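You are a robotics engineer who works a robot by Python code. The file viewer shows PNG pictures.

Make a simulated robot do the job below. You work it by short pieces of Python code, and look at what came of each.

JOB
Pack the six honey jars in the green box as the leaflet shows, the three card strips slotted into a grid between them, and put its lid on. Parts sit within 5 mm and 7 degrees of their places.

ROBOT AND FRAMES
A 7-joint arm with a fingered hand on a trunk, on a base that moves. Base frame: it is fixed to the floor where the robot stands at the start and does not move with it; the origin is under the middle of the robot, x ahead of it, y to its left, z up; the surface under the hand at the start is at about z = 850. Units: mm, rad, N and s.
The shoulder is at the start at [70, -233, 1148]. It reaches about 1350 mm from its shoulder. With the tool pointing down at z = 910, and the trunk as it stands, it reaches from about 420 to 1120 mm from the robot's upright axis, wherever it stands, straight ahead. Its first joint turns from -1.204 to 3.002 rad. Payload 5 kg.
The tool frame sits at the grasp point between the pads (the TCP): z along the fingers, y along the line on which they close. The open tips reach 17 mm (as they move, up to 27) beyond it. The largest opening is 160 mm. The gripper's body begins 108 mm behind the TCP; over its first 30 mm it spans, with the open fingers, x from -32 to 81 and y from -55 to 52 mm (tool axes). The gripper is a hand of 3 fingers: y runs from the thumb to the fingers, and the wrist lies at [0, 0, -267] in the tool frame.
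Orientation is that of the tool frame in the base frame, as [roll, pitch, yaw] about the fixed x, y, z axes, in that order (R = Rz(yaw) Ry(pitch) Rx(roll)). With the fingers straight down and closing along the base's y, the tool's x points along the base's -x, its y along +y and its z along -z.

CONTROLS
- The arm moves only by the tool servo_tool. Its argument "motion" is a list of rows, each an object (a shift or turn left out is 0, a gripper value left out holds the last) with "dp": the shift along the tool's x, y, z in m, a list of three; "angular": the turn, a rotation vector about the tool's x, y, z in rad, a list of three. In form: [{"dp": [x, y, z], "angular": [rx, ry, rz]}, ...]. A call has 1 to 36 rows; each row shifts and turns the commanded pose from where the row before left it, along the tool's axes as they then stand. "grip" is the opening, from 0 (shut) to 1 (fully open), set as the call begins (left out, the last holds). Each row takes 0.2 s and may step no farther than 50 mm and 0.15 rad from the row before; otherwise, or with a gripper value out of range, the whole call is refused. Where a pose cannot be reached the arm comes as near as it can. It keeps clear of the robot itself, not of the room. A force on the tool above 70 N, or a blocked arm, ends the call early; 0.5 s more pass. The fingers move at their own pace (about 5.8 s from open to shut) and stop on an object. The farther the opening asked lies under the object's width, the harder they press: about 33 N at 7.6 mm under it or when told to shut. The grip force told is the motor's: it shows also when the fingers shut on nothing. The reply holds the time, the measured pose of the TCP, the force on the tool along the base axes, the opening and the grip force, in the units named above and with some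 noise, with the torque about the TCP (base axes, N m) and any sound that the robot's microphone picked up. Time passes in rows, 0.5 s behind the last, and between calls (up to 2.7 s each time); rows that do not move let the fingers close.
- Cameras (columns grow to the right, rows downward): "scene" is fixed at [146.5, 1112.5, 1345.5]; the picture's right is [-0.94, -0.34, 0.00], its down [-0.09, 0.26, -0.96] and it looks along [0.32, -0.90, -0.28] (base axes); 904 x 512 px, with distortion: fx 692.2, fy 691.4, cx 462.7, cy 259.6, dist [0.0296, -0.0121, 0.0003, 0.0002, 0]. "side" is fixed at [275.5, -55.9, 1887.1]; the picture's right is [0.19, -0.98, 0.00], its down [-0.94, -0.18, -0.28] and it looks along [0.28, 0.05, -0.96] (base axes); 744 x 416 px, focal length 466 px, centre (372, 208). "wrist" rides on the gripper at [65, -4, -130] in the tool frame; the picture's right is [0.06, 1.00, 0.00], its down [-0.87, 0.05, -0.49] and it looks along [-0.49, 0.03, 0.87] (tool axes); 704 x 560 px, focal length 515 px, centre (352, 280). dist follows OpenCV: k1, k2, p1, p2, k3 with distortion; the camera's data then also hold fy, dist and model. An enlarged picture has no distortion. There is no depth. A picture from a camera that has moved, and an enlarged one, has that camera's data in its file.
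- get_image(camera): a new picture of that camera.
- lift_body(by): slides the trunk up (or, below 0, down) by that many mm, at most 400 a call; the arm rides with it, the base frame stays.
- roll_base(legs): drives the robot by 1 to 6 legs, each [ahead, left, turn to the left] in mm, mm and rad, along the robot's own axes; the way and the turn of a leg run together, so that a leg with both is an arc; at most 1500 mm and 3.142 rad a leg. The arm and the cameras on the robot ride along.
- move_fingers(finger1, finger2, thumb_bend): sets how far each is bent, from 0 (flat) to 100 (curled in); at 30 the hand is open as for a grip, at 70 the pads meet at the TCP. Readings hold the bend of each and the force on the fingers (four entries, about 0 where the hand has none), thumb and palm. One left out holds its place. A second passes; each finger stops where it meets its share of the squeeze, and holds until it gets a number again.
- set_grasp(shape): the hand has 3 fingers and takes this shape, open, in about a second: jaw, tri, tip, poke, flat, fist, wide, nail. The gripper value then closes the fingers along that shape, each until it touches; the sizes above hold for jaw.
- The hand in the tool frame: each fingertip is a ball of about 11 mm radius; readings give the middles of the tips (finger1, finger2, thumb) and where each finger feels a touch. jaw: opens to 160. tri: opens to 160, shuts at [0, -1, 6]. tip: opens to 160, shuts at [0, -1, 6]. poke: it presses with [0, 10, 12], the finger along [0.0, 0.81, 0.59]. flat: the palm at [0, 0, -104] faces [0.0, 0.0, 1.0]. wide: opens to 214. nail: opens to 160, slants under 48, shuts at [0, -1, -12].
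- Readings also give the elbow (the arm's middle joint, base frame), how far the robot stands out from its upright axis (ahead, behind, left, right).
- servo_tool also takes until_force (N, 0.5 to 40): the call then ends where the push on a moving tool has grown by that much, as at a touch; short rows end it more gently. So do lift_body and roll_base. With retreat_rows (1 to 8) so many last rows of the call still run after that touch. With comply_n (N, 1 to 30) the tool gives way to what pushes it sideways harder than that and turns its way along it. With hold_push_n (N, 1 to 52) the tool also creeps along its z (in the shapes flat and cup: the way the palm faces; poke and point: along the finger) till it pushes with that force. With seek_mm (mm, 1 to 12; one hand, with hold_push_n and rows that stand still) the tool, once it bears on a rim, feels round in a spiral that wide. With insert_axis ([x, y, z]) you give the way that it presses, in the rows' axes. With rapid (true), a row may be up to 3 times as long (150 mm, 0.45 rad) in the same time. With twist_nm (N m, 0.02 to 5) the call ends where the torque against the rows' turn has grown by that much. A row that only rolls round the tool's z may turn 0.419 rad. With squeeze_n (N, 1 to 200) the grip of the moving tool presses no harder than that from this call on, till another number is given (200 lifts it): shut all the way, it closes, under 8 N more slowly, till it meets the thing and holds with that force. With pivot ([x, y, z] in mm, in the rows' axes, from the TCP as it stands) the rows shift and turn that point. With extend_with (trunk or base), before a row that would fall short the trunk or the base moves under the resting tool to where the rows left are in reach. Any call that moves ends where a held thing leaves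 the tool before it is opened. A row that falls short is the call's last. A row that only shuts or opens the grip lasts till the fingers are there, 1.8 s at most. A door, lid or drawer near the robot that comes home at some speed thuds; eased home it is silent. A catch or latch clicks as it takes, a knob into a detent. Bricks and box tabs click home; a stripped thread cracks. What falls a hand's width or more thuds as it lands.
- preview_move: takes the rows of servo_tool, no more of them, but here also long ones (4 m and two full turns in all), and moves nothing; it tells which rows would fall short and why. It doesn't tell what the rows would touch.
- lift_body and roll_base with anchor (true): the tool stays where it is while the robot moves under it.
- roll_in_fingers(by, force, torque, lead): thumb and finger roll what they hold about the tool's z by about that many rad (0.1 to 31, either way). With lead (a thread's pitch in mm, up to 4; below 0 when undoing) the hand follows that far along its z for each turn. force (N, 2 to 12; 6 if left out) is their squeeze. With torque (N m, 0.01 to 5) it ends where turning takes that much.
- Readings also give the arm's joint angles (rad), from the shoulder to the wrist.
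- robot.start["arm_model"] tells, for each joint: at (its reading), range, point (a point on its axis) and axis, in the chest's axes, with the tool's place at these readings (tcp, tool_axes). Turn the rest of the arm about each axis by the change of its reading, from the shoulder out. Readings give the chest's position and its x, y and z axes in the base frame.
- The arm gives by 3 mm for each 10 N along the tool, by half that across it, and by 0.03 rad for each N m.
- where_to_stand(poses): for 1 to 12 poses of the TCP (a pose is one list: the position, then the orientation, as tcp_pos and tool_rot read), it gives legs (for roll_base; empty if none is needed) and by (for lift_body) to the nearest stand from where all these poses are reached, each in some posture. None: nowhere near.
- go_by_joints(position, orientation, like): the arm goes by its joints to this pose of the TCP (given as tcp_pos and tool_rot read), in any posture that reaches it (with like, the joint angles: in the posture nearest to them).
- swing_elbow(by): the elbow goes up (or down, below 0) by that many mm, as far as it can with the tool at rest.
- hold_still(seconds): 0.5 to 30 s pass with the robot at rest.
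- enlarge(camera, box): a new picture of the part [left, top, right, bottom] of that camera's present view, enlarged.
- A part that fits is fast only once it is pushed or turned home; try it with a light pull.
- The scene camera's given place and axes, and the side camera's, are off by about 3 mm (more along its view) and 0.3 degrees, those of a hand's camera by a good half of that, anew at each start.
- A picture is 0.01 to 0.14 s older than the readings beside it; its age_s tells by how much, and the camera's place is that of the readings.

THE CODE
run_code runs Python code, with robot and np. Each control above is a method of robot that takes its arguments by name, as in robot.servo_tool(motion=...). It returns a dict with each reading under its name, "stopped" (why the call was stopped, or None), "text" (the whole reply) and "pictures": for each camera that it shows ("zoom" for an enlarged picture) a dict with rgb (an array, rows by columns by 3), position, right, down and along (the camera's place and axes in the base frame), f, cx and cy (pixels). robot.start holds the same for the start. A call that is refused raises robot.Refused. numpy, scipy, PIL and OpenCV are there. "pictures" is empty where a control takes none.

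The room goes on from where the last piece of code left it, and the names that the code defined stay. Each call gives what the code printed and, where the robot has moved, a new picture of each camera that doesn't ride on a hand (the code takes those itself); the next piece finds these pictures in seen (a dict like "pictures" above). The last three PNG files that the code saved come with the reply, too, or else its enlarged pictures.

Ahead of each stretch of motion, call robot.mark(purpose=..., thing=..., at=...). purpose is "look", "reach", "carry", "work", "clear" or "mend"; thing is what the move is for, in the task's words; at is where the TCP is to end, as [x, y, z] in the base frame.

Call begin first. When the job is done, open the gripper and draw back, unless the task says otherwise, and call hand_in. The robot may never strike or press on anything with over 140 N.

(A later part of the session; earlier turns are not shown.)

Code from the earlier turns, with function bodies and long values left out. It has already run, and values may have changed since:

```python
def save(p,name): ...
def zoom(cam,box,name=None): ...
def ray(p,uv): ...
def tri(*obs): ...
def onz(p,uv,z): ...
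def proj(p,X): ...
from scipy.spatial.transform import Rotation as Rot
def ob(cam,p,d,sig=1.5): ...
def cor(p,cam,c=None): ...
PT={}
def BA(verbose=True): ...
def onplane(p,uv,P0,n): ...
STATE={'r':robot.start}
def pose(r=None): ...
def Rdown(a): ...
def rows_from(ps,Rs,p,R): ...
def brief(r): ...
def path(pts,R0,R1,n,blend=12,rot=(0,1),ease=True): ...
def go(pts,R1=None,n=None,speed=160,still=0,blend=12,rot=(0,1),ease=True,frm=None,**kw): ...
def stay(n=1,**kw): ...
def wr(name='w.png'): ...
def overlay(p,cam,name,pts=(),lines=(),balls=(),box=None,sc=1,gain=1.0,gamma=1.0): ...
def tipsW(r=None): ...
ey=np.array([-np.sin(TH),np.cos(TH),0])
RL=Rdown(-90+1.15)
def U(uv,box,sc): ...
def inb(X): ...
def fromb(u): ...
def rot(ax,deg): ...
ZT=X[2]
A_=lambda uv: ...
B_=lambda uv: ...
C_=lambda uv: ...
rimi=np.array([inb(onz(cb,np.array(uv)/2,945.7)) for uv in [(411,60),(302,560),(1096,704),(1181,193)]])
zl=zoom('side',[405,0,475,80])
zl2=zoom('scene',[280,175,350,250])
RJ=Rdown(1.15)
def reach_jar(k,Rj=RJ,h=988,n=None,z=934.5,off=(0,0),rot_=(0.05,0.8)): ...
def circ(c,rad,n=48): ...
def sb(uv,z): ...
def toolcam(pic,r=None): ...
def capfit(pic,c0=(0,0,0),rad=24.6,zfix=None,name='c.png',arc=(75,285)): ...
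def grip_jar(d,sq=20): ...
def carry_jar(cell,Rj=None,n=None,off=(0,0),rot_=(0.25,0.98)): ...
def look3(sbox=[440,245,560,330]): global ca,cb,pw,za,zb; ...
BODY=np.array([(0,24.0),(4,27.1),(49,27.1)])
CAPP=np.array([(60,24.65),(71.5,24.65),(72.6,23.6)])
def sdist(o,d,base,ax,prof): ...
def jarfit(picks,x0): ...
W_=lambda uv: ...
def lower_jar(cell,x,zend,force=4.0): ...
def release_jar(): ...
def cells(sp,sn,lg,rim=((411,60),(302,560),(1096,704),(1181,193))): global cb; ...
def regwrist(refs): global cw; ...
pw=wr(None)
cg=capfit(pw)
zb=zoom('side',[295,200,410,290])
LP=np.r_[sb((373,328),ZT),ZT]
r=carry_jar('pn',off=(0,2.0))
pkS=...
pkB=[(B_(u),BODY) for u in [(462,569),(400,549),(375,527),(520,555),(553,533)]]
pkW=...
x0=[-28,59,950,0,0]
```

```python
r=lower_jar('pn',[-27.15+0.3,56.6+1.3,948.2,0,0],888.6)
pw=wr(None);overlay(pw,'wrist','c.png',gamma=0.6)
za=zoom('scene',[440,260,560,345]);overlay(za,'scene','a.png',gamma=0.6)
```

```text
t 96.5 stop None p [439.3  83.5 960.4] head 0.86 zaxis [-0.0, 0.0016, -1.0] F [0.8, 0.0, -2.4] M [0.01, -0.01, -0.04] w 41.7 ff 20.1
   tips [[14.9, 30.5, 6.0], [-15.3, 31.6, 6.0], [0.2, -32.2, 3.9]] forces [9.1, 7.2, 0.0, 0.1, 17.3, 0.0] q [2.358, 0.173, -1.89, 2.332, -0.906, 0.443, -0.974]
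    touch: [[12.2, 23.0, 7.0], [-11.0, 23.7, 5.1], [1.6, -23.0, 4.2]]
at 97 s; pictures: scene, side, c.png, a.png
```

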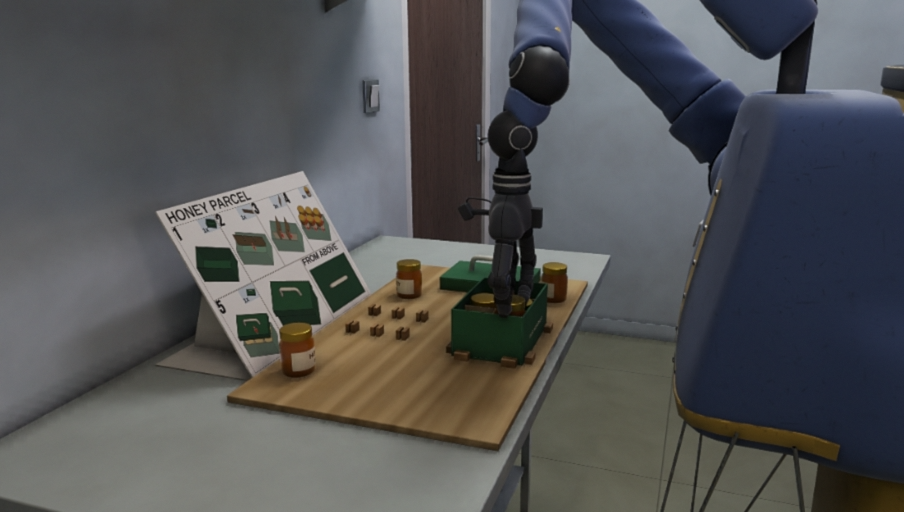

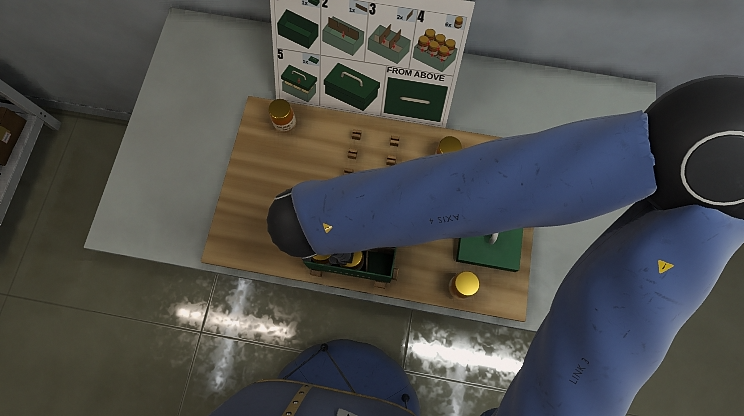

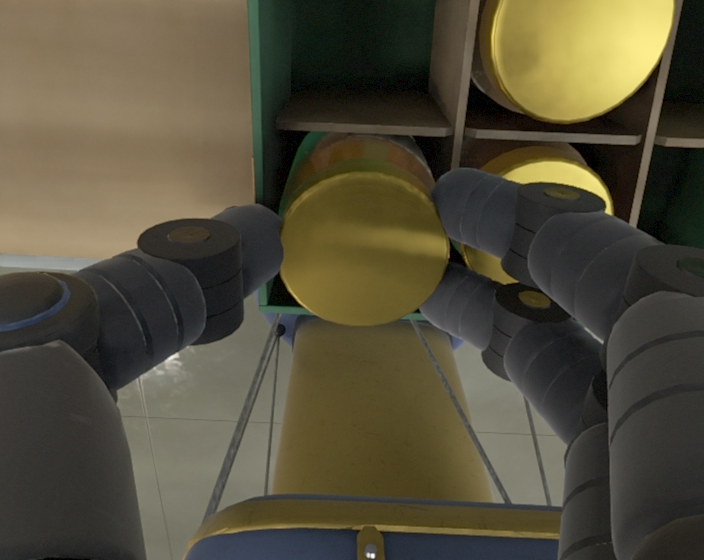

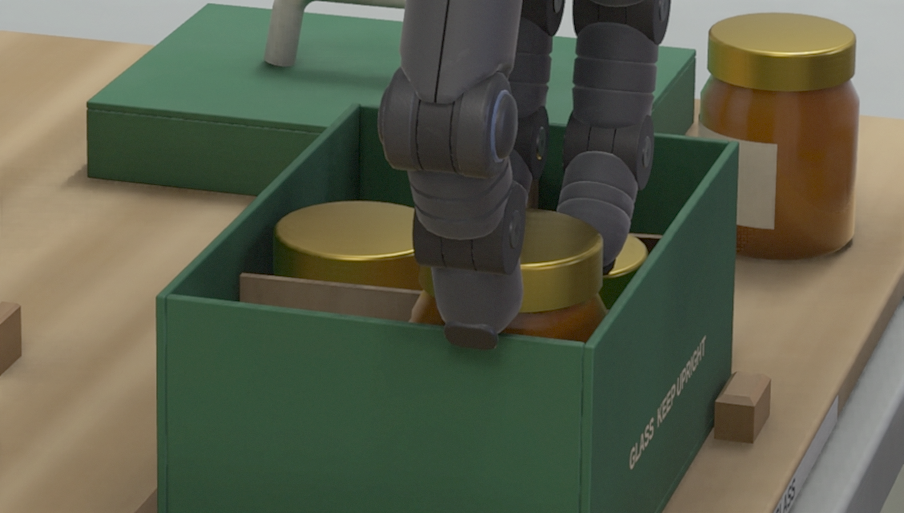

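```python
r=release_jar();print([k for k in r if k not in robot.start])
pw=wr(None);overlay(pw,'wrist','c.png',gamma=0.6)
za=zoom('scene',[440,260,560,345]);overlay(za,'scene','a.png',gamma=0.6)
```

```text
t 97.7 stop None p [439.3  83.1 960.5] head 0.86 zaxis [-0.0, 0.0016, -1.0] F [-0.5, -0.9, -0.5] M [-0.01, 0.04, 0.02] w 54.3 ff 0.1
   tips [[15.3, 38.0, 6.9], [-14.8, 36.8, 6.1], [1.2, -38.8, 4.6]] forces [0.0, 0.0, 0.0, 0.1, 0.0, 0.0] q [2.358, 0.173, -1.89, 2.332, -0.908, 0.443, -0.974]
['mean force', "joints allow a turn about the tool's z of"]
at 98 s; pictures: scene, side, c.png, a.png
```

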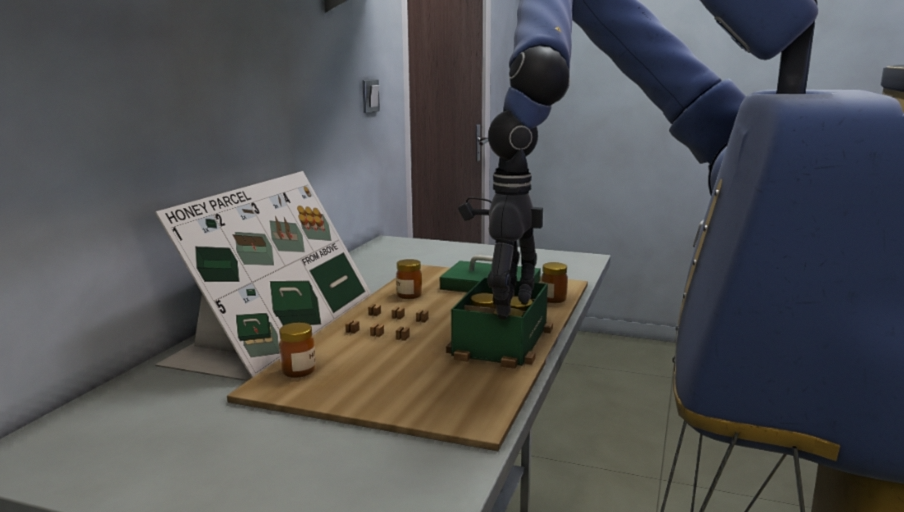

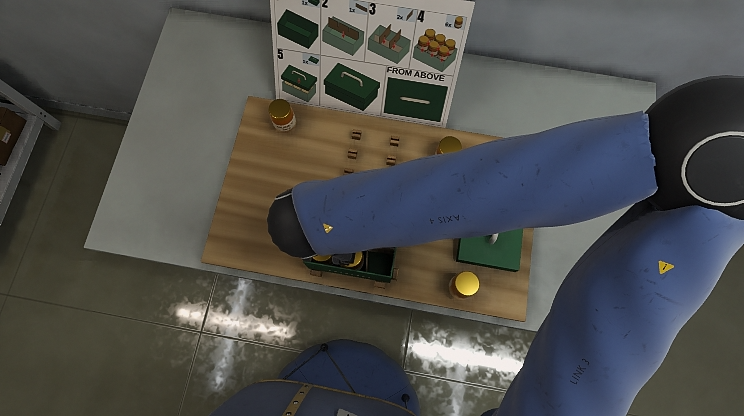

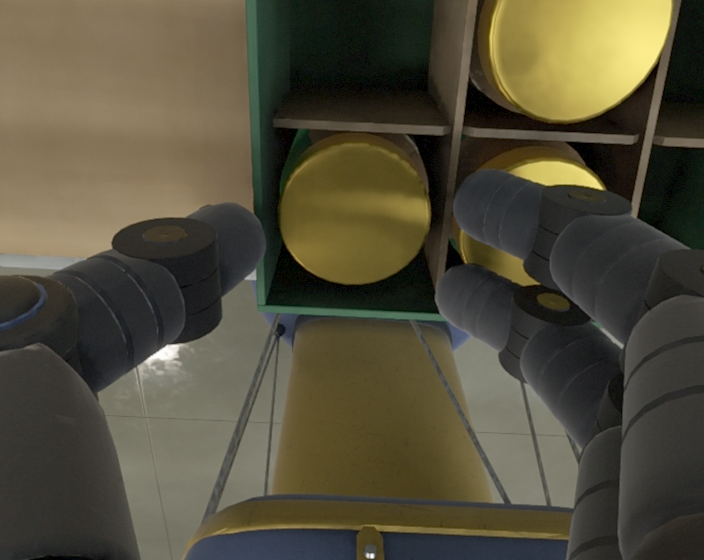

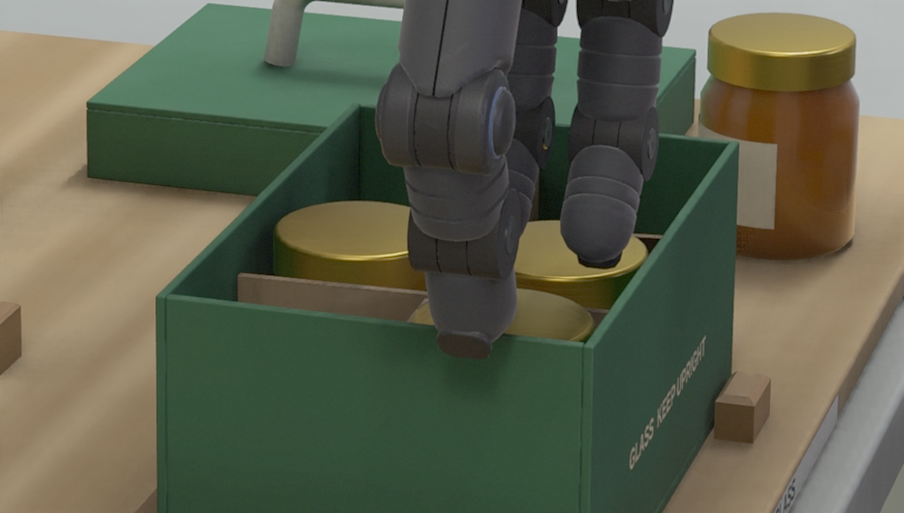

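```python
print('leaflet top corner',tri((cor(zl2,'scene'),(403,67)),(cor(zl,'side'),U((725,177),[150,0],2))))
r=reach_jar('A',n=16,off=(0.3,2.3))
pw=wr(None);cg=capfit(pw)
zb=zoom('side',[295,200,410,290]);overlay(zb,'side','b.png',gamma=0.6,sc=2)
```

```text
leaflet top corner (array([ 938.96, -119.47, 1087.68]), [0.2, 0.2])
t 102.1 stop None p [739.9 257.5 936.6] head 1.43 zaxis [0.002, 0.0006, -1.0] F [-0.4, -0.2, -0.2] M [0.04, 0.01, 0.02] w 61.8 ff 0.1
   tips [[14.6, 40.5, 7.6], [-14.8, 40.8, 6.4], [0.2, -43.2, 6.1]] forces [0.0, 0.1, 0.1, 0.0, 0.0, 0.1] q [2.199, -0.169, -2.15, 1.471, -0.929, 0.675, -1.485]
cap in tool [-0.75  5.25  2.55] med res 0.06
at 102 s; pictures: scene, side, c.png, b.png
```

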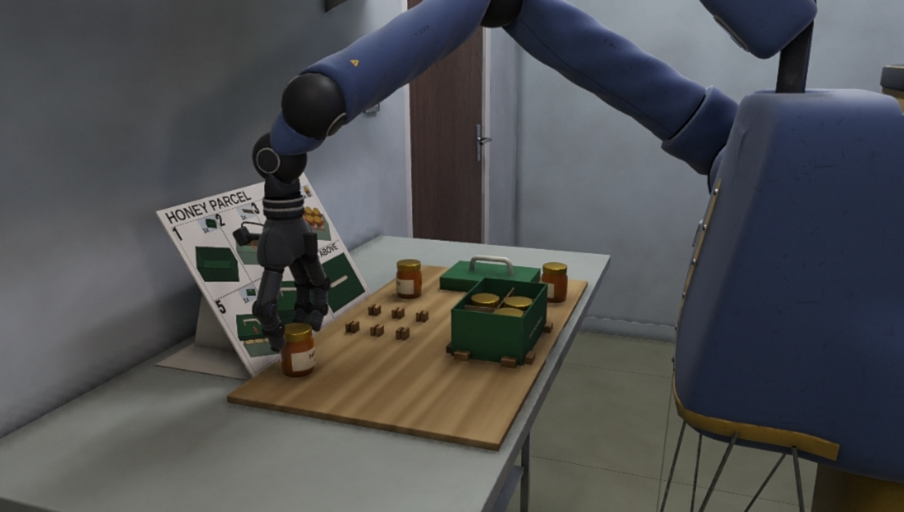

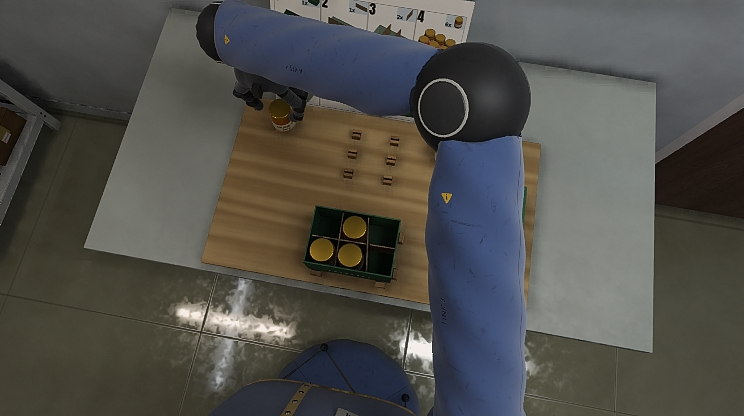

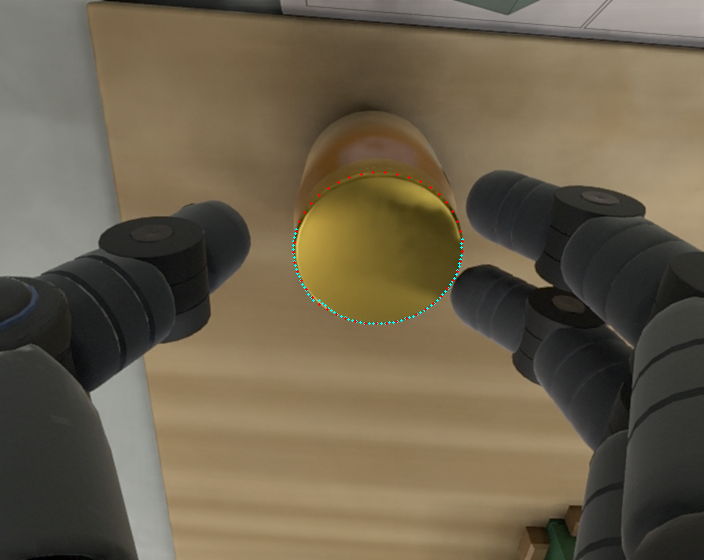

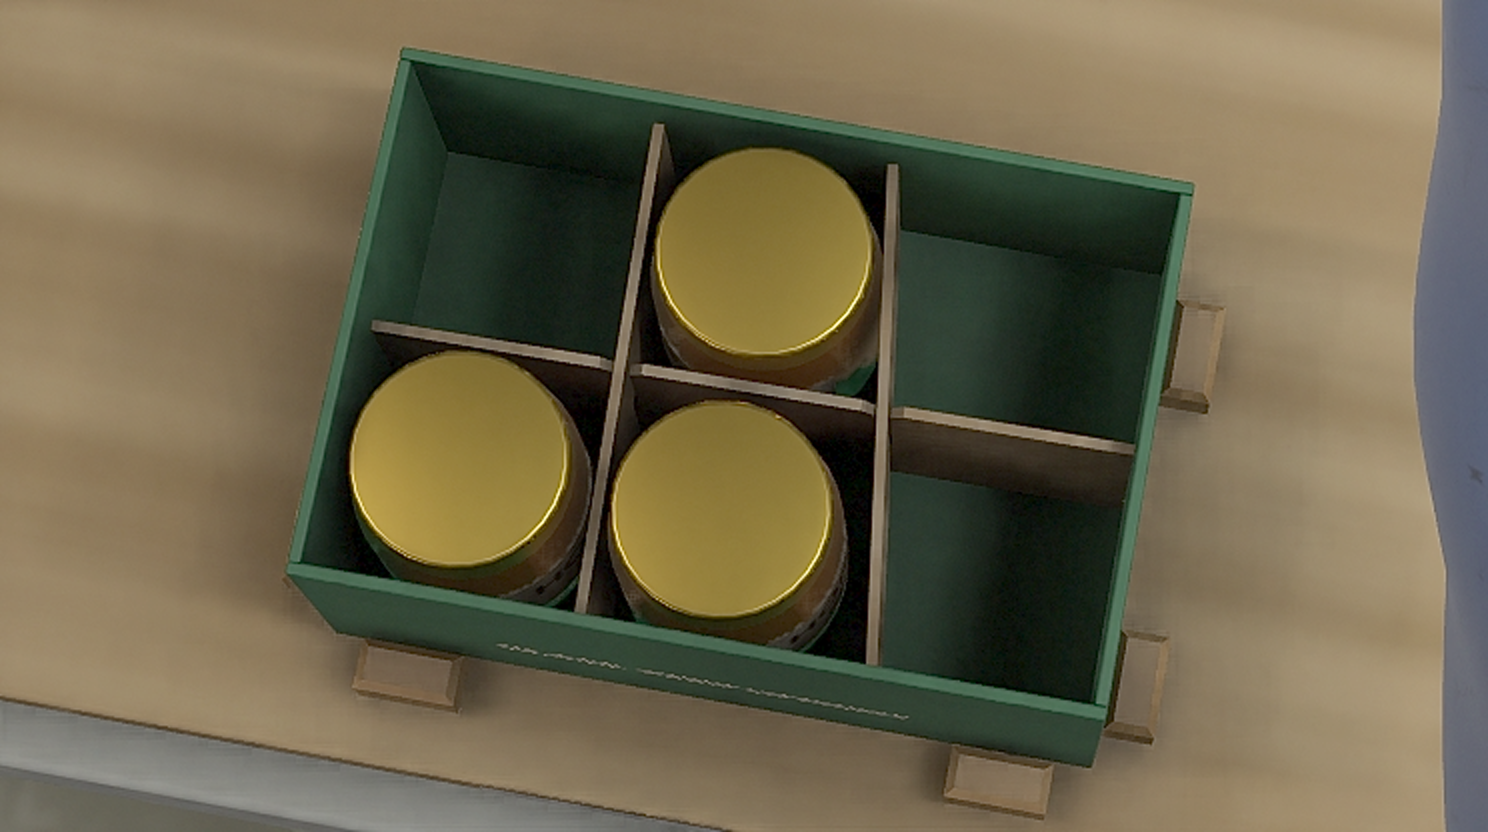

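```python
cells(((659,125),(581,609)),((893,165),(872,661)),((372,325),(1134,448)))
LP=np.r_[sb((372,325),ZT),ZT]
r=robot.servo_tool(motion=[{'dp':[(cg[0]+0.5)/1000,(cg[1]-0.9)/1000,(cg[2]-0.2)/1000]}]);STATE['r']=r
pw=wr(None);cg=capfit(pw,name=None)
assert np.abs(cg-[-0.5,0.9,0.2]).max()<2.5
r=grip_jar(cg-[-0.5,0.9,0.2])
assert min(r['finger forces'][0],r['finger forces'][1],r['finger forces'][4])>3
r=carry_jar('pf',off=(-1.0,4.0))
look3([425,250,545,335])
```

```text
pf [30.27 60.47] size 57.4 56.6
pn [-29.19  59.13] size 56.5 58.8
mf [30.71  2.26] size 56.5 54.8
mn [-28.81  -3.08] size 57.5 60.7
nf [ 31.16 -58.01] size 55.7 60.7
nn [-28.43 -62.2 ] size 58.5 52.6
cap in tool [-0.47  0.64 -0.23] med res 0.07
t 104.4 stop None p [739.2 253.3 932.6] head 1.43 zaxis [0.002, 0.0006, -1.0] F [-1.1, 0.4, -0.6] M [-0.01, 0.02, 0.0] w 42.1 ff 20.2
   tips [[15.1, 31.1, 5.8], [-14.3, 29.5, 5.5], [0.0, -31.1, 4.7]] forces [9.3, 7.5, 0.0, 0.1, 17.5, 0.0] q [2.197, -0.161, -2.15, 1.485, -0.927, 0.665, -1.484]
    touch: [[11.9, 23.9, 6.9], [-11.0, 24.1, 6.2], [-0.3, -22.2, 5.5]]
t 109.5 stop None p [ 497.9   90.  1025. ] head 1.43 zaxis [0.002, 0.0006, -1.0] F [0.1, -0.4, -3.6] M [0.0, 0.01, 0.02] w 41.3 ff 20.7
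   tips [[15.1, 31.1, 5.8], [-14.7, 30.7, 5.3], [0.0, -31.1, 4.7]] forces [9.2, 7.4, 0.0, 0.0, 16.9, 0.0] q [2.419, 0.209, -1.909, 2.192, -0.948, 0.585, -1.138]
    touch: [[12.2, 23.8, 5.9], [-11.2, 24.3, 6.0], [0.1, -22.5, 5.0]]
at 109 s; pictures: scene, side, a.png, b.png, c.png
```

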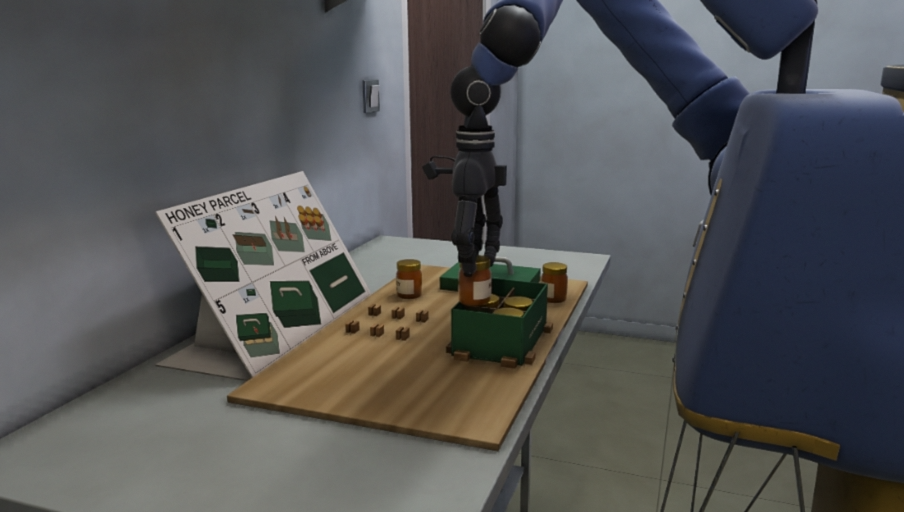

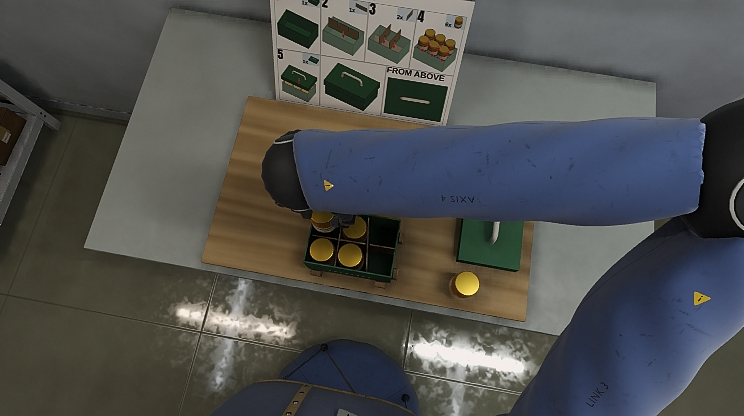

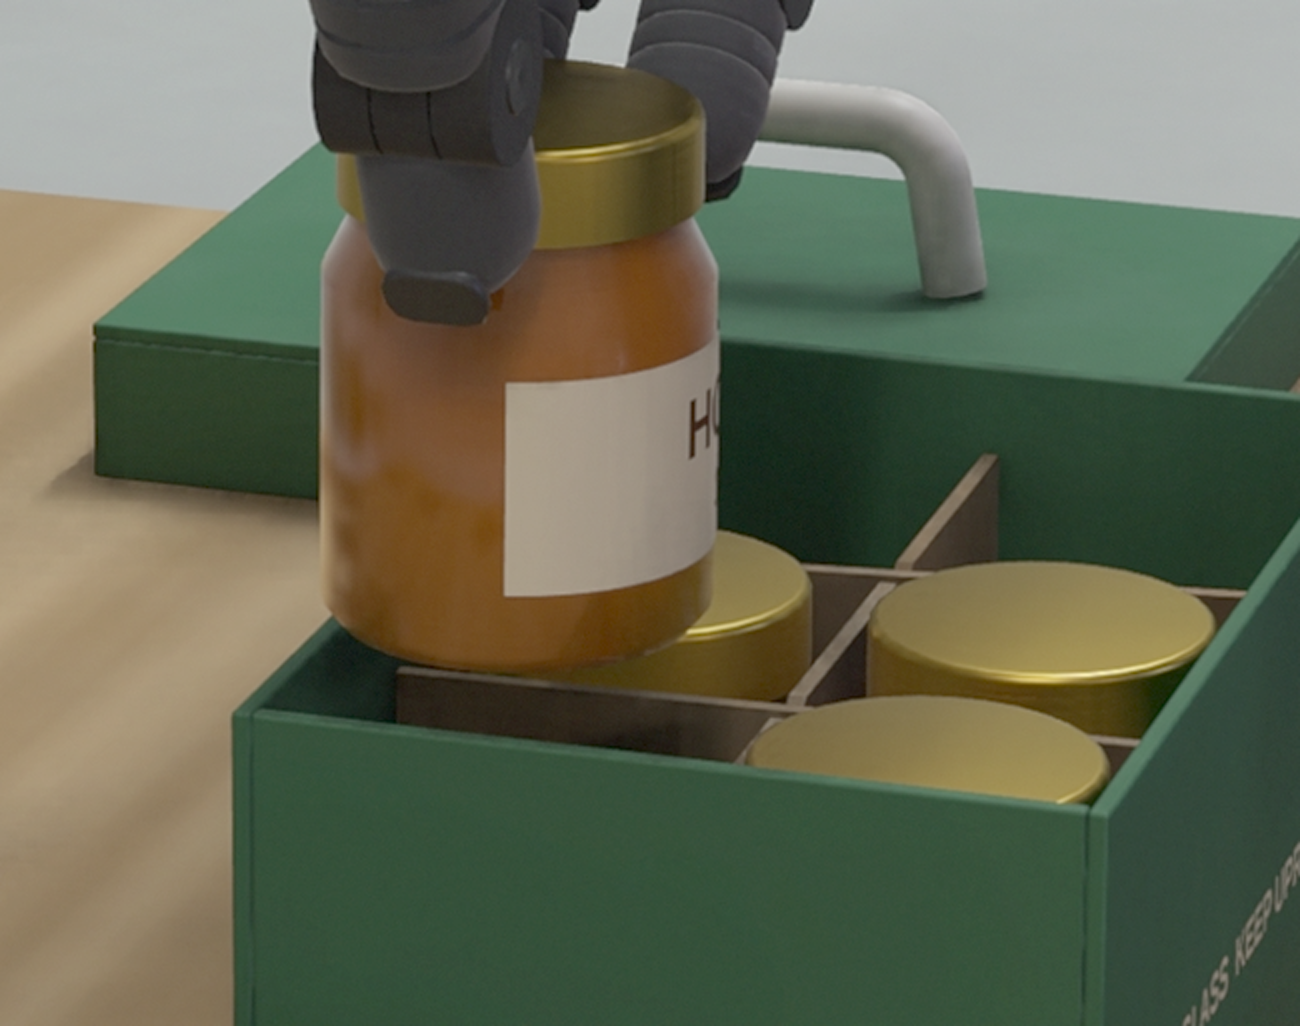

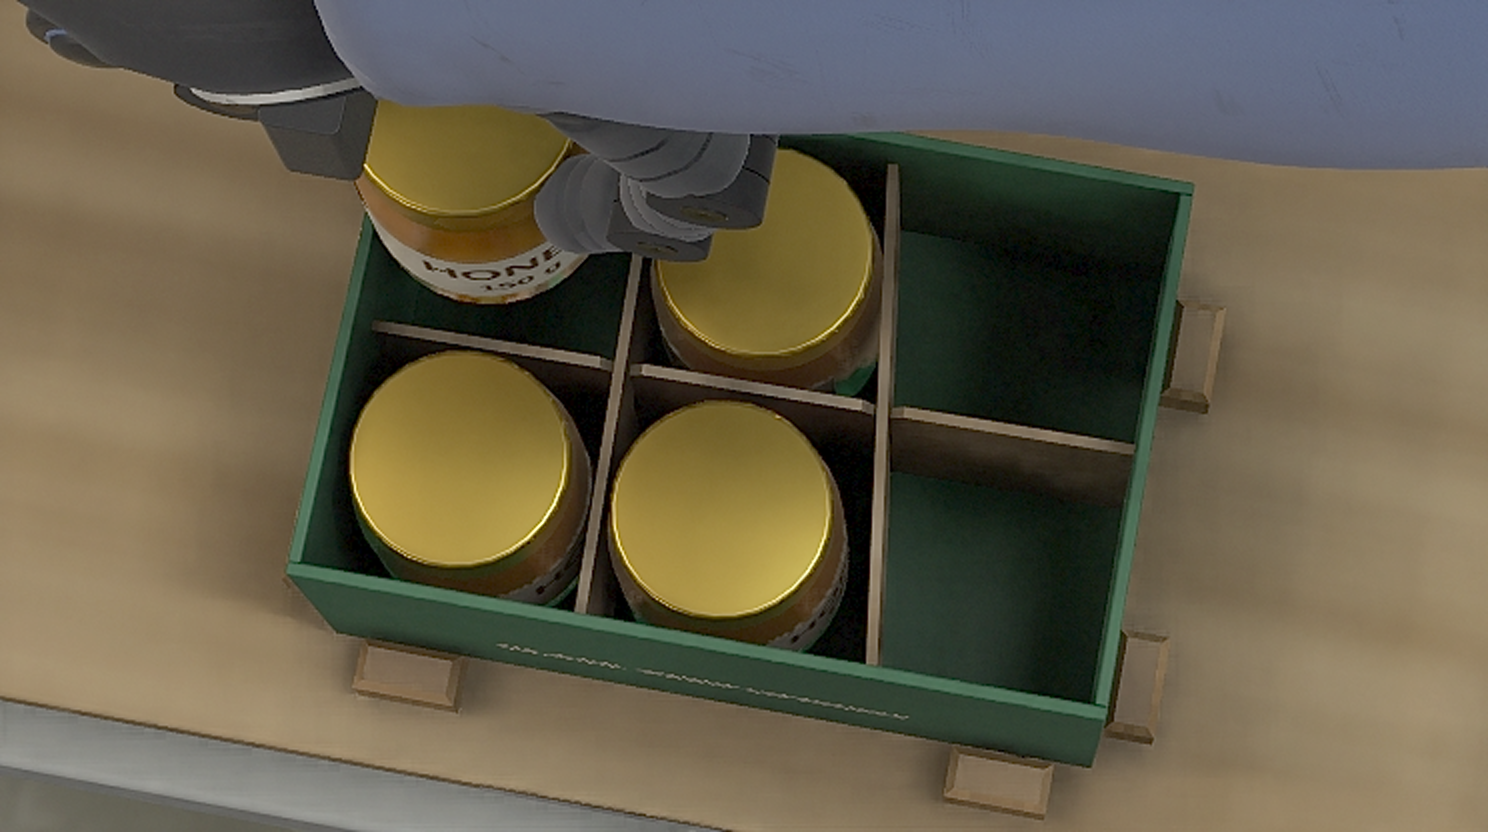

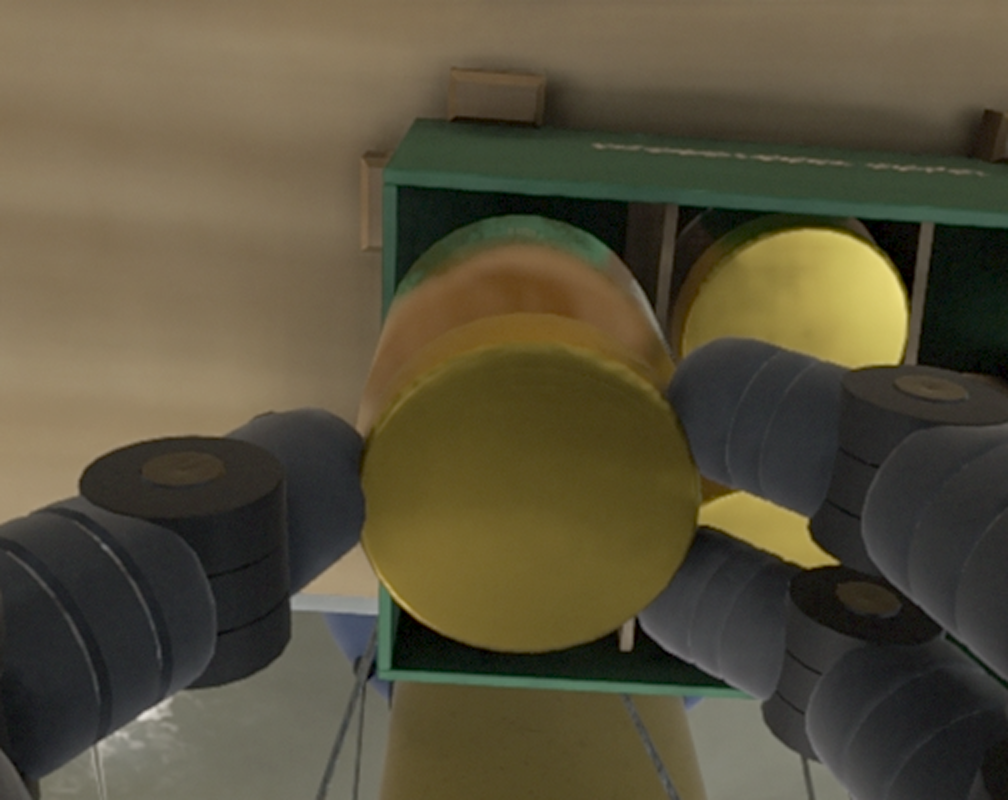

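```python
regwrist([((398,185),(58.95,88.9,945.7)),((391,669),(-57.4,88.4,945.7))])
pkS=[(A_(u),BODY) for u in [(320,300),(322,580),(719,300),(713,580),(520,668)]]+[(A_(u),CAPP) for u in [(338,180),(706,150),(575,61)]]
pkB=[(B_(u),BODY) for u in [(495,304),(430,288),(392,254),(364,205),(545,291),(580,263)]]
pkW=[(W_(u),BODY) for u in [(515,214),(440,240),(402,283),(372,362),(590,236),(630,278),(662,340)]]+[(W_(u),CAPP) for u in [(530,653),(700,495),(400,597),(640,612)]]
x0=[30,61,952,0,0]
jarfit(pkW,x0);jarfit(pkS+pkB,x0);x=jarfit(pkS+pkW+pkB,x0)
```

```text
wrist shift [ 2.53 -4.15  0.19] res [ 0.   0.3  0.  -0.5]
jar base [ 30.21  63.49 953.71] top minus base [-0.69 -1.26] res [ 0.4  0.  -0.4  0.2  0.1 -0.3 -0.   0.5 -0.  -0.4 -0. ]
jar base [ 30.5   63.16 953.92] top minus base [-0.26 -1.48] res [ 0.1 -0.4  0.  -0.  -0.1  0.3  0.3 -0.1  0.1 -0.2 -0.4  0.4  0.1 -0.3]
jar base [ 30.33  63.46 954.04] top minus base [-0.29 -1.31] res [ 0.2 -0.3 -0.  -0.1 -0.3  0.3  0.3 -0.2  0.3 -0.  -0.4  0.1 -0.  -0.4 -0.2  0.7 -0.3 -0.2  0.   0.  -0.5 -0.7  0.   0.2 -0.1]
at 109 s; pictures: none, as the robot has not moved
```

```python
r=lower_jar('pf',[30.4,63.9,954.0,0,0],889.0)
pw=wr(None);overlay(pw,'wrist','c.png',gamma=0.6)
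za=zoom('scene',[440,260,560,345]);overlay(za,'scene','a.png',gamma=0.6)
```

```text
t 112.8 stop None p [497.3  86.7 960.9] head 1.43 zaxis [0.002, 0.0006, -1.0] F [-0.4, -0.1, -2.9] M [0.01, -0.04, 0.02] w 41.3 ff 20.6
   tips [[15.1, 31.1, 5.8], [-15.5, 29.8, 6.0], [0.2, -31.4, 5.1]] forces [8.8, 8.2, 0.1, 0.0, 18.0, 0.0] q [2.34, 0.18, -1.957, 2.227, -0.923, 0.461, -1.115]
    touch: [[12.6, 23.0, 6.1], [-11.0, 23.0, 5.9], [0.5, -22.6, 4.8]]
at 113 s; pictures: scene, side, c.png, a.png
```

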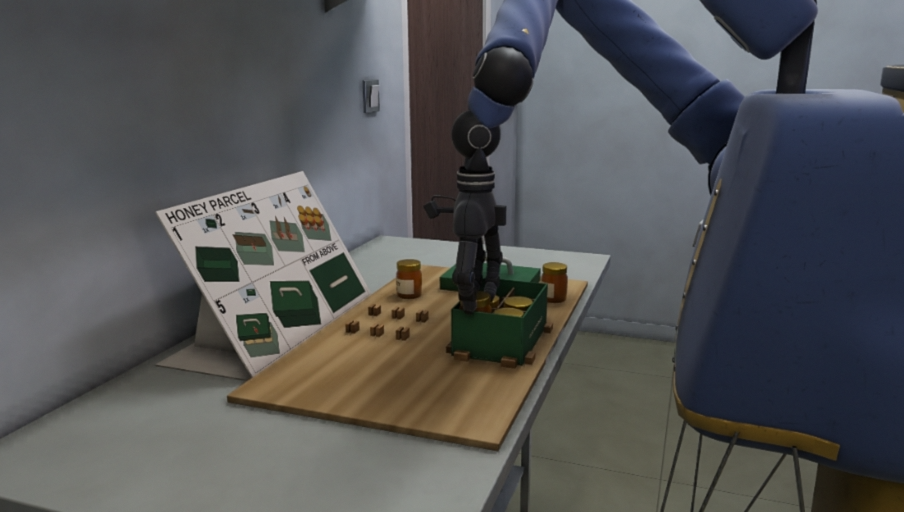

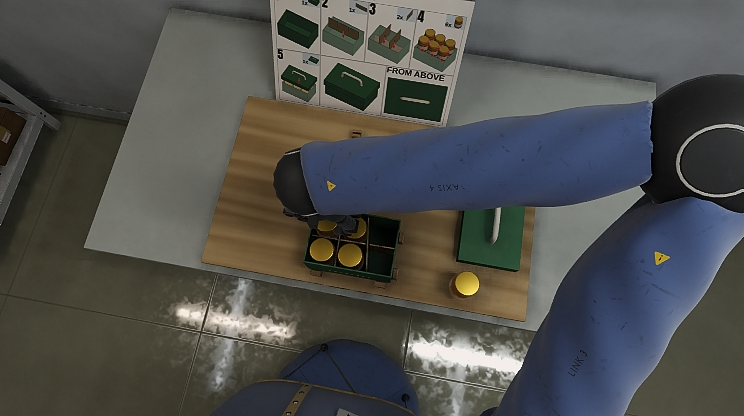

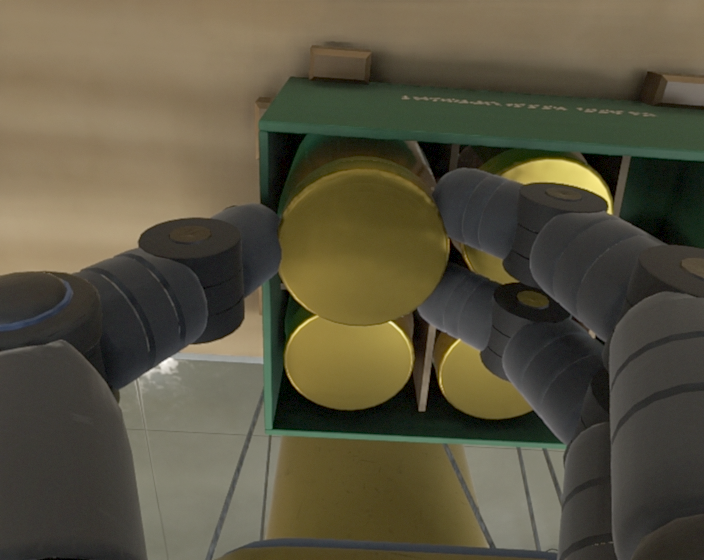

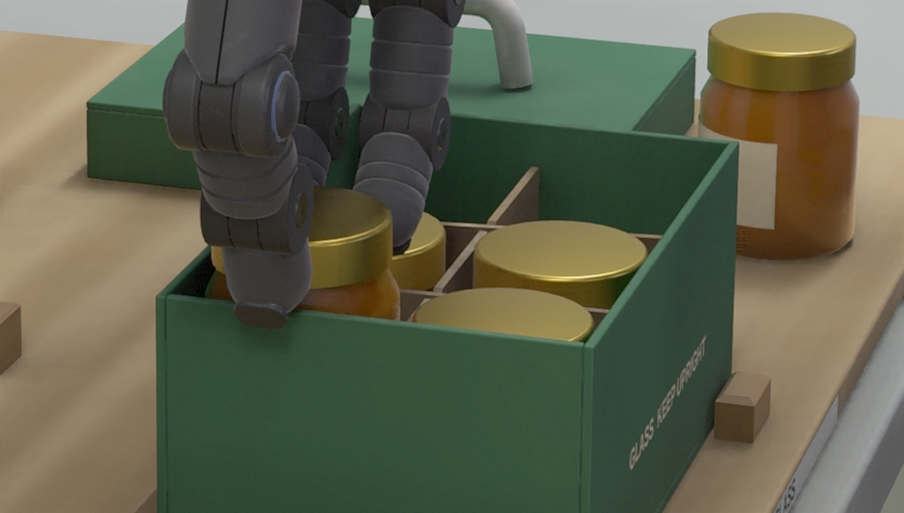

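```python
r=release_jar()
p,R=pose()
T=fromb([-37.5,-101.5+3,939])
robot.mark(purpose='mend',thing='short card strip',at=(T+12*ey).tolist())
r=go([[p[0],p[1],988],[T[0],T[1],988],T],R,n=13,blend=10,grip=62/160)
pw=wr(None);overlay(pw,'wrist','c.png',gamma=0.6,sc=2,box=[0,0,504,400])
zb=zoom('side',[295,200,410,290]);overlay(zb,'side','b.png',gamma=0.6,sc=2)
```

```text
t 114.0 stop None p [497.7  86.6 961.8] head 1.43 zaxis [0.002, 0.0006, -1.0] F [1.1, -0.1, 0.1] M [-0.04, -0.02, 0.03] w 53.9 ff 0.0
   tips [[15.0, 36.6, 5.9], [-15.8, 37.3, 5.8], [0.3, -39.3, 5.4]] forces [0.0, 0.1, 0.0, 0.0, 0.0, 0.0] q [2.34, 0.18, -1.957, 2.227, -0.923, 0.461, -1.117]
t 118.1 stop None p [435.6 -74.6 959.9] head 1.20 zaxis [-0.006, -0.0007, -1.0] F [0.2, 0.7, 0.1] M [0.01, 0.0, 0.0] w 61.7 ff 0.0
   tips [[14.3, 41.2, 5.9], [-15.0, 40.7, 5.6], [-0.1, -42.6, 5.1]] forces [0.0, 0.0, 0.1, 0.1, 0.0, 0.0] q [2.833, 0.117, -2.553, 2.513, -0.291, 0.419, -1.169]
at 118 s; pictures: scene, side, c.png, b.png
```

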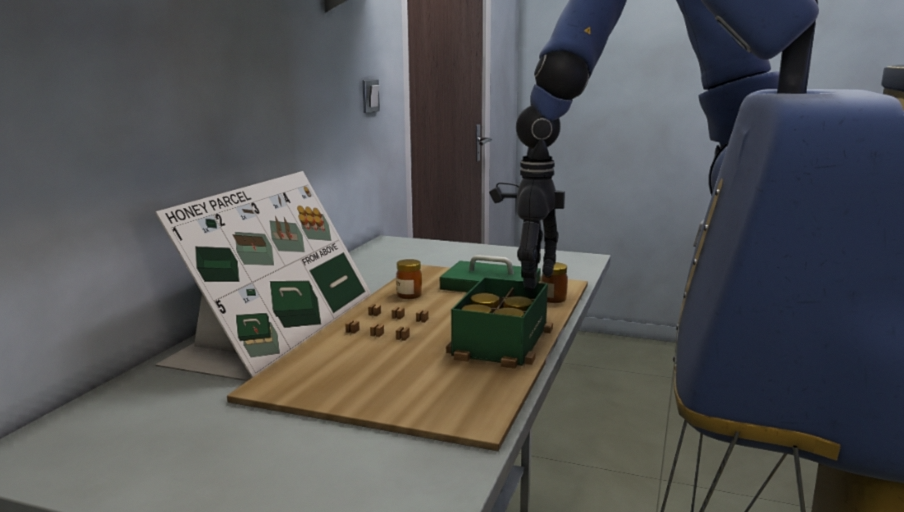

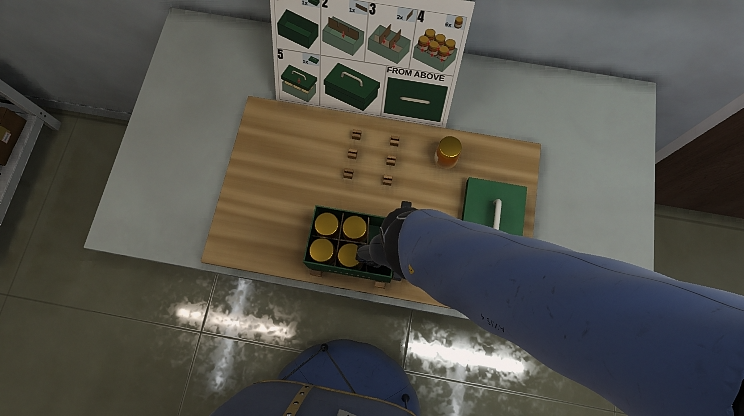

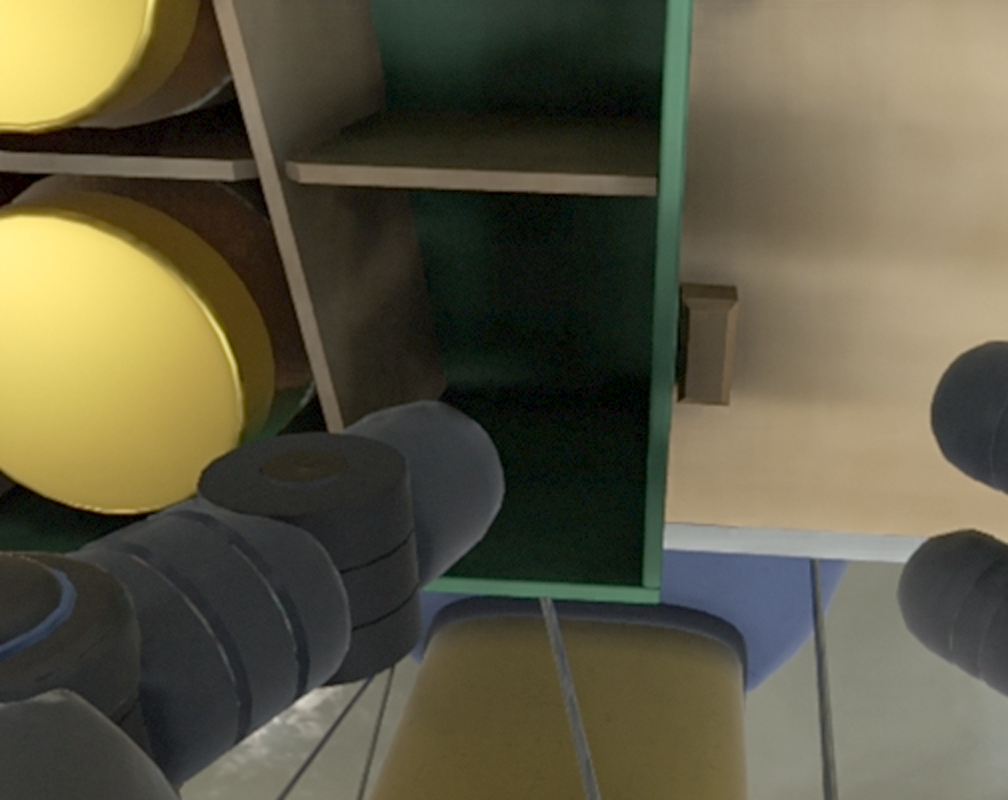

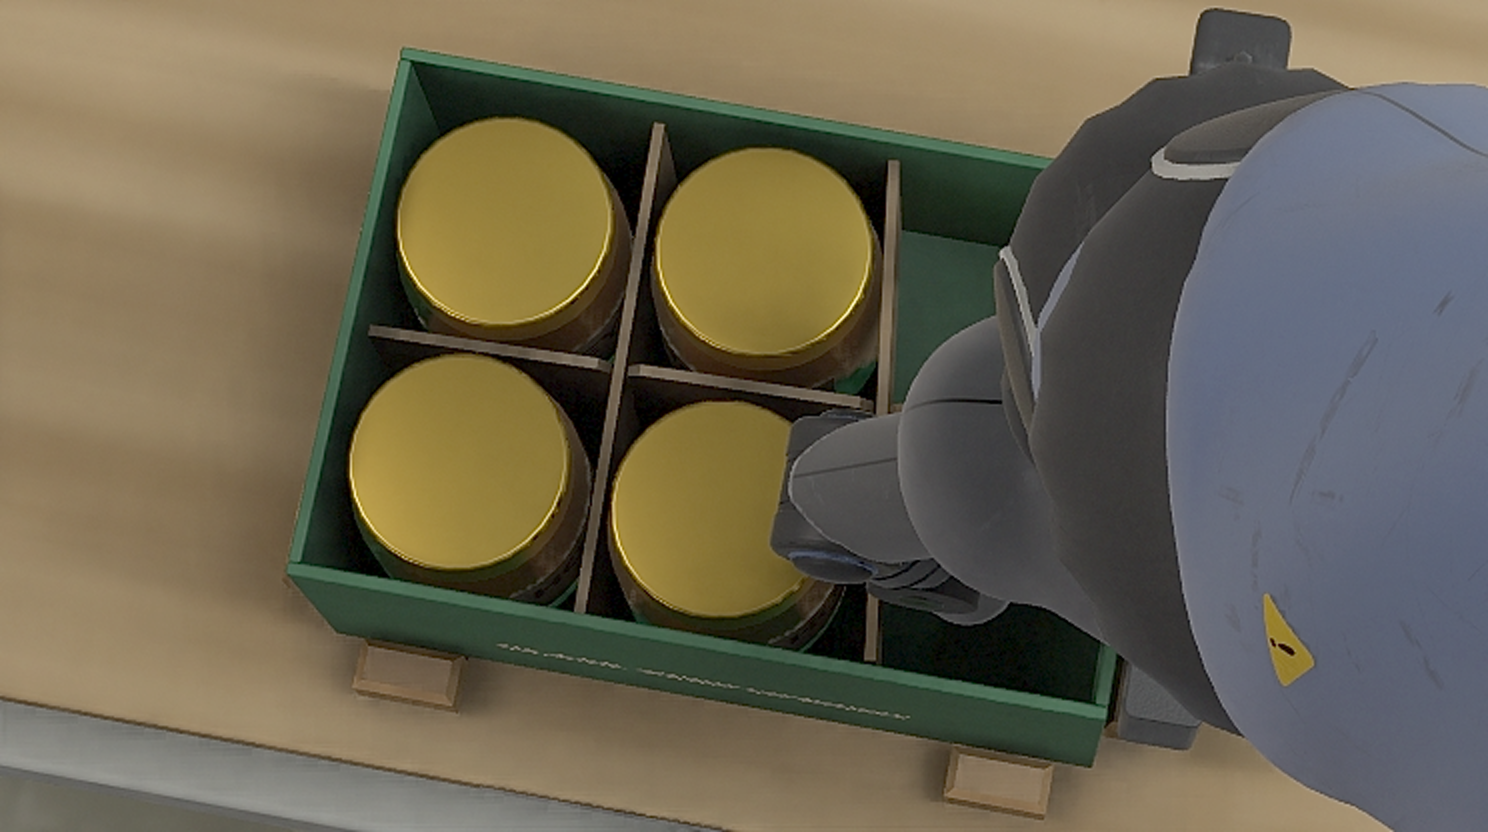

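```python
print(r['text'])
def eul(R): return Rot.from_matrix(R).as_euler('xyz').tolist()
LC=(PT['l0']+PT['l2'])/2;print(LC)
poses=[list(T)+eul(RJ),[433,-220,934]+eul(RJ),[433,-220,1040]+eul(RJ),[443,-36,962]+eul(RJ),[723,-140,934]+eul(RJ),[LC[0],LC[1],925]+eul(RJ),[470,23,985]+eul(RL)]
print(robot.where_to_stand(poses=[[float(v) for v in q] for q in poses])['text'])
p,R=pose()
print(robot.preview_move(motion=rows_from([T,np.array([433,-220,990.]),np.array([433,-220,934.])],[RJ]*3,p,R))['text'])
```

```text
t: 118.1
tcp_pos: [435.6, -74.6, 959.9]
tool_rot: [3.141, 0.006, 0.021]
ft_force: [0.2, 0.7, 0.1]
moment: [0.01, 0.0, 0.0]
width: 61.7
finger_force: 0.0
shape: jaw
bend: [55.0, 55.0, 55.0]
finger forces: [0.0, 0.0, 0.1, 0.1, 0.0, 0.0]
fingertips: [[14.3, 41.2, 5.9], [-15.0, 40.7, 5.6], [-0.1, -42.6, 5.1]]
joint angles: [2.833, 0.117, -2.553, 2.513, -0.291, 0.419, -1.169]
elbow: [271.5, -275.1, 1673.1]
out of reach, approached as far as the arm can: row 11 (row 11: joint 3, 4 at its end (1 is at the shoulder); short by 10.0 mm and 0.017 rad)
joints allow a turn about the tool's z of: [4.189, -1.745]
trunk travel left (down, up): [-538.0, 402.0]
robot x, y, heading: [-0.8, -2.9, -0.001]
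stands out: [527.0, 280.0, 280.0, 376.0]
chest position: [2.7, -2.1, 1148.7]
chest axes: [[1.0, -0.0001, -0.0025], [0.0001, 1.0, 0.0021], [0.0025, -0.0021, 1.0]]
[ 583.98 -266.79  889.86]
legs: [[-75.0, 0.0, 0.0]]
by: 0.0
would fall short: row 1, 2, 3 (row 1: joint 3, 4 at its end (1 is at the shoulder); short by 10.0 mm and 0.0 rad; the last pose is in reach with the trunk moved by -150.0 mm; with extend_with the robot looks for a place from which the rows are in reach)
fingertips at the last pose, as now bent (base frame): [[452.0, -262.0, 930.0], [422.0, -262.0, 930.0], [435.0, -178.0, 931.0]]
at 118 s; pictures: scene, side
```

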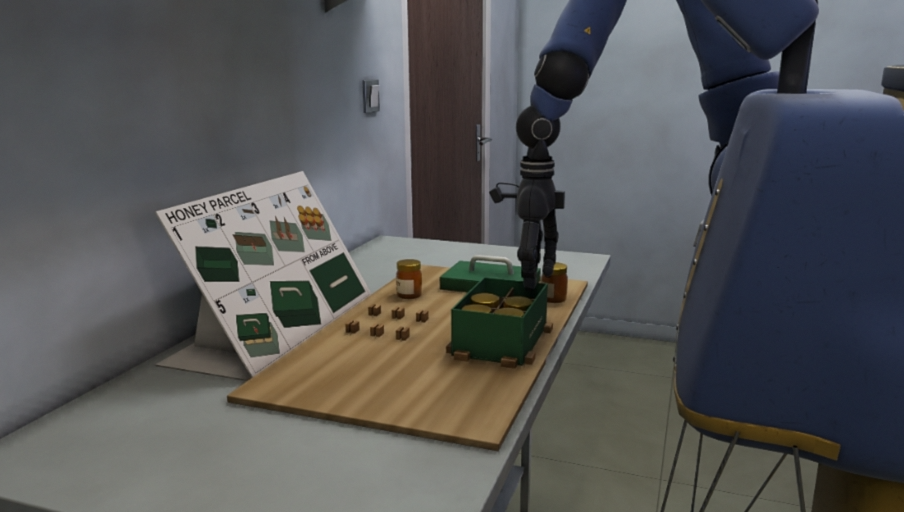

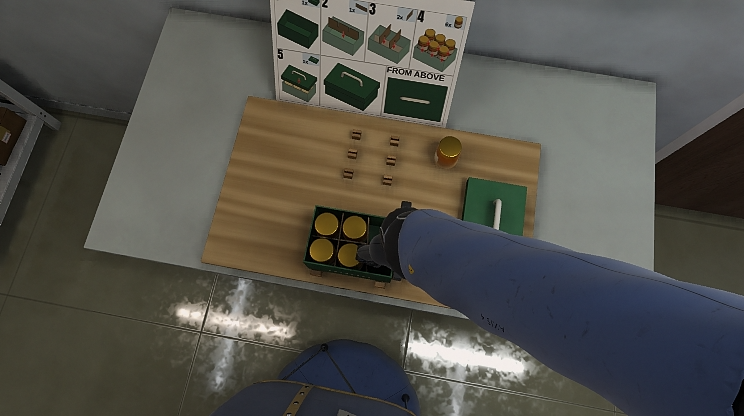

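```python
robot.mark(purpose='reach',thing='short card strip and honey jar',at=pose()[0].tolist())
r=robot.roll_base(legs=[[-100,0,0]],anchor=True);STATE['r']=r;print(r['text'])
pw=wr(None);overlay(pw,'wrist','c.png',gamma=0.6,sc=2,box=[100,0,604,400],pts=[fromb([-57.75,-88.54,945.2]),fromb([1.4,-30.4,930.2])])
zb=zoom('side',[295,200,410,290]);overlay(zb,'side','b.png',gamma=0.6,sc=2,pts=[fromb(q) for q in rimi])
print({k:v for k,v in zb.items() if k!='rgb'})
```

```text
t: 120.7
tcp_pos: [433.6, -74.5, 959.6]
tool_rot: [3.141, 0.008, 0.021]
ft_force: [0.2, -0.3, -0.1]
moment: [0.03, -0.02, 0.03]
width: 61.7
finger_force: 0.1
shape: jaw
bend: [55.0, 55.0, 55.0]
finger forces: [0.0, 0.0, 0.0, 0.1, 0.0, 0.0]
fingertips: [[14.3, 41.2, 5.9], [-15.0, 40.7, 5.6], [-0.1, -42.6, 5.1]]
joint angles: [2.698, 0.175, -2.56, 2.323, -0.431, 0.489, -1.318]
elbow: [235.3, -309.0, 1635.9]
trunk travel left (down, up): [-538.0, 402.0]
robot x, y, heading: [-103.7, -0.1, 0.002]
stands out: [628.0, 280.0, 280.0, 407.0]
chest position: [-97.6, -2.6, 1146.5]
chest axes: [[1.0, 0.0001, -0.0032], [-0.0001, 1.0, 0.0024], [0.0032, -0.0024, 1.0]]
{'position': array([ 275.5,  -55.9, 1887.1]), 'right': array([ 0.19, -0.98,  0.  ]), 'down': array([-0.94, -0.18, -0.28]), 'along': array([ 0.28,  0.05, -0.96]), 'f': 2153.3, 'cx': 462.1, 'cy': 37.0, 'age_s': 0.113}
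at 121 s; pictures: scene, side, c.png, b.png
```

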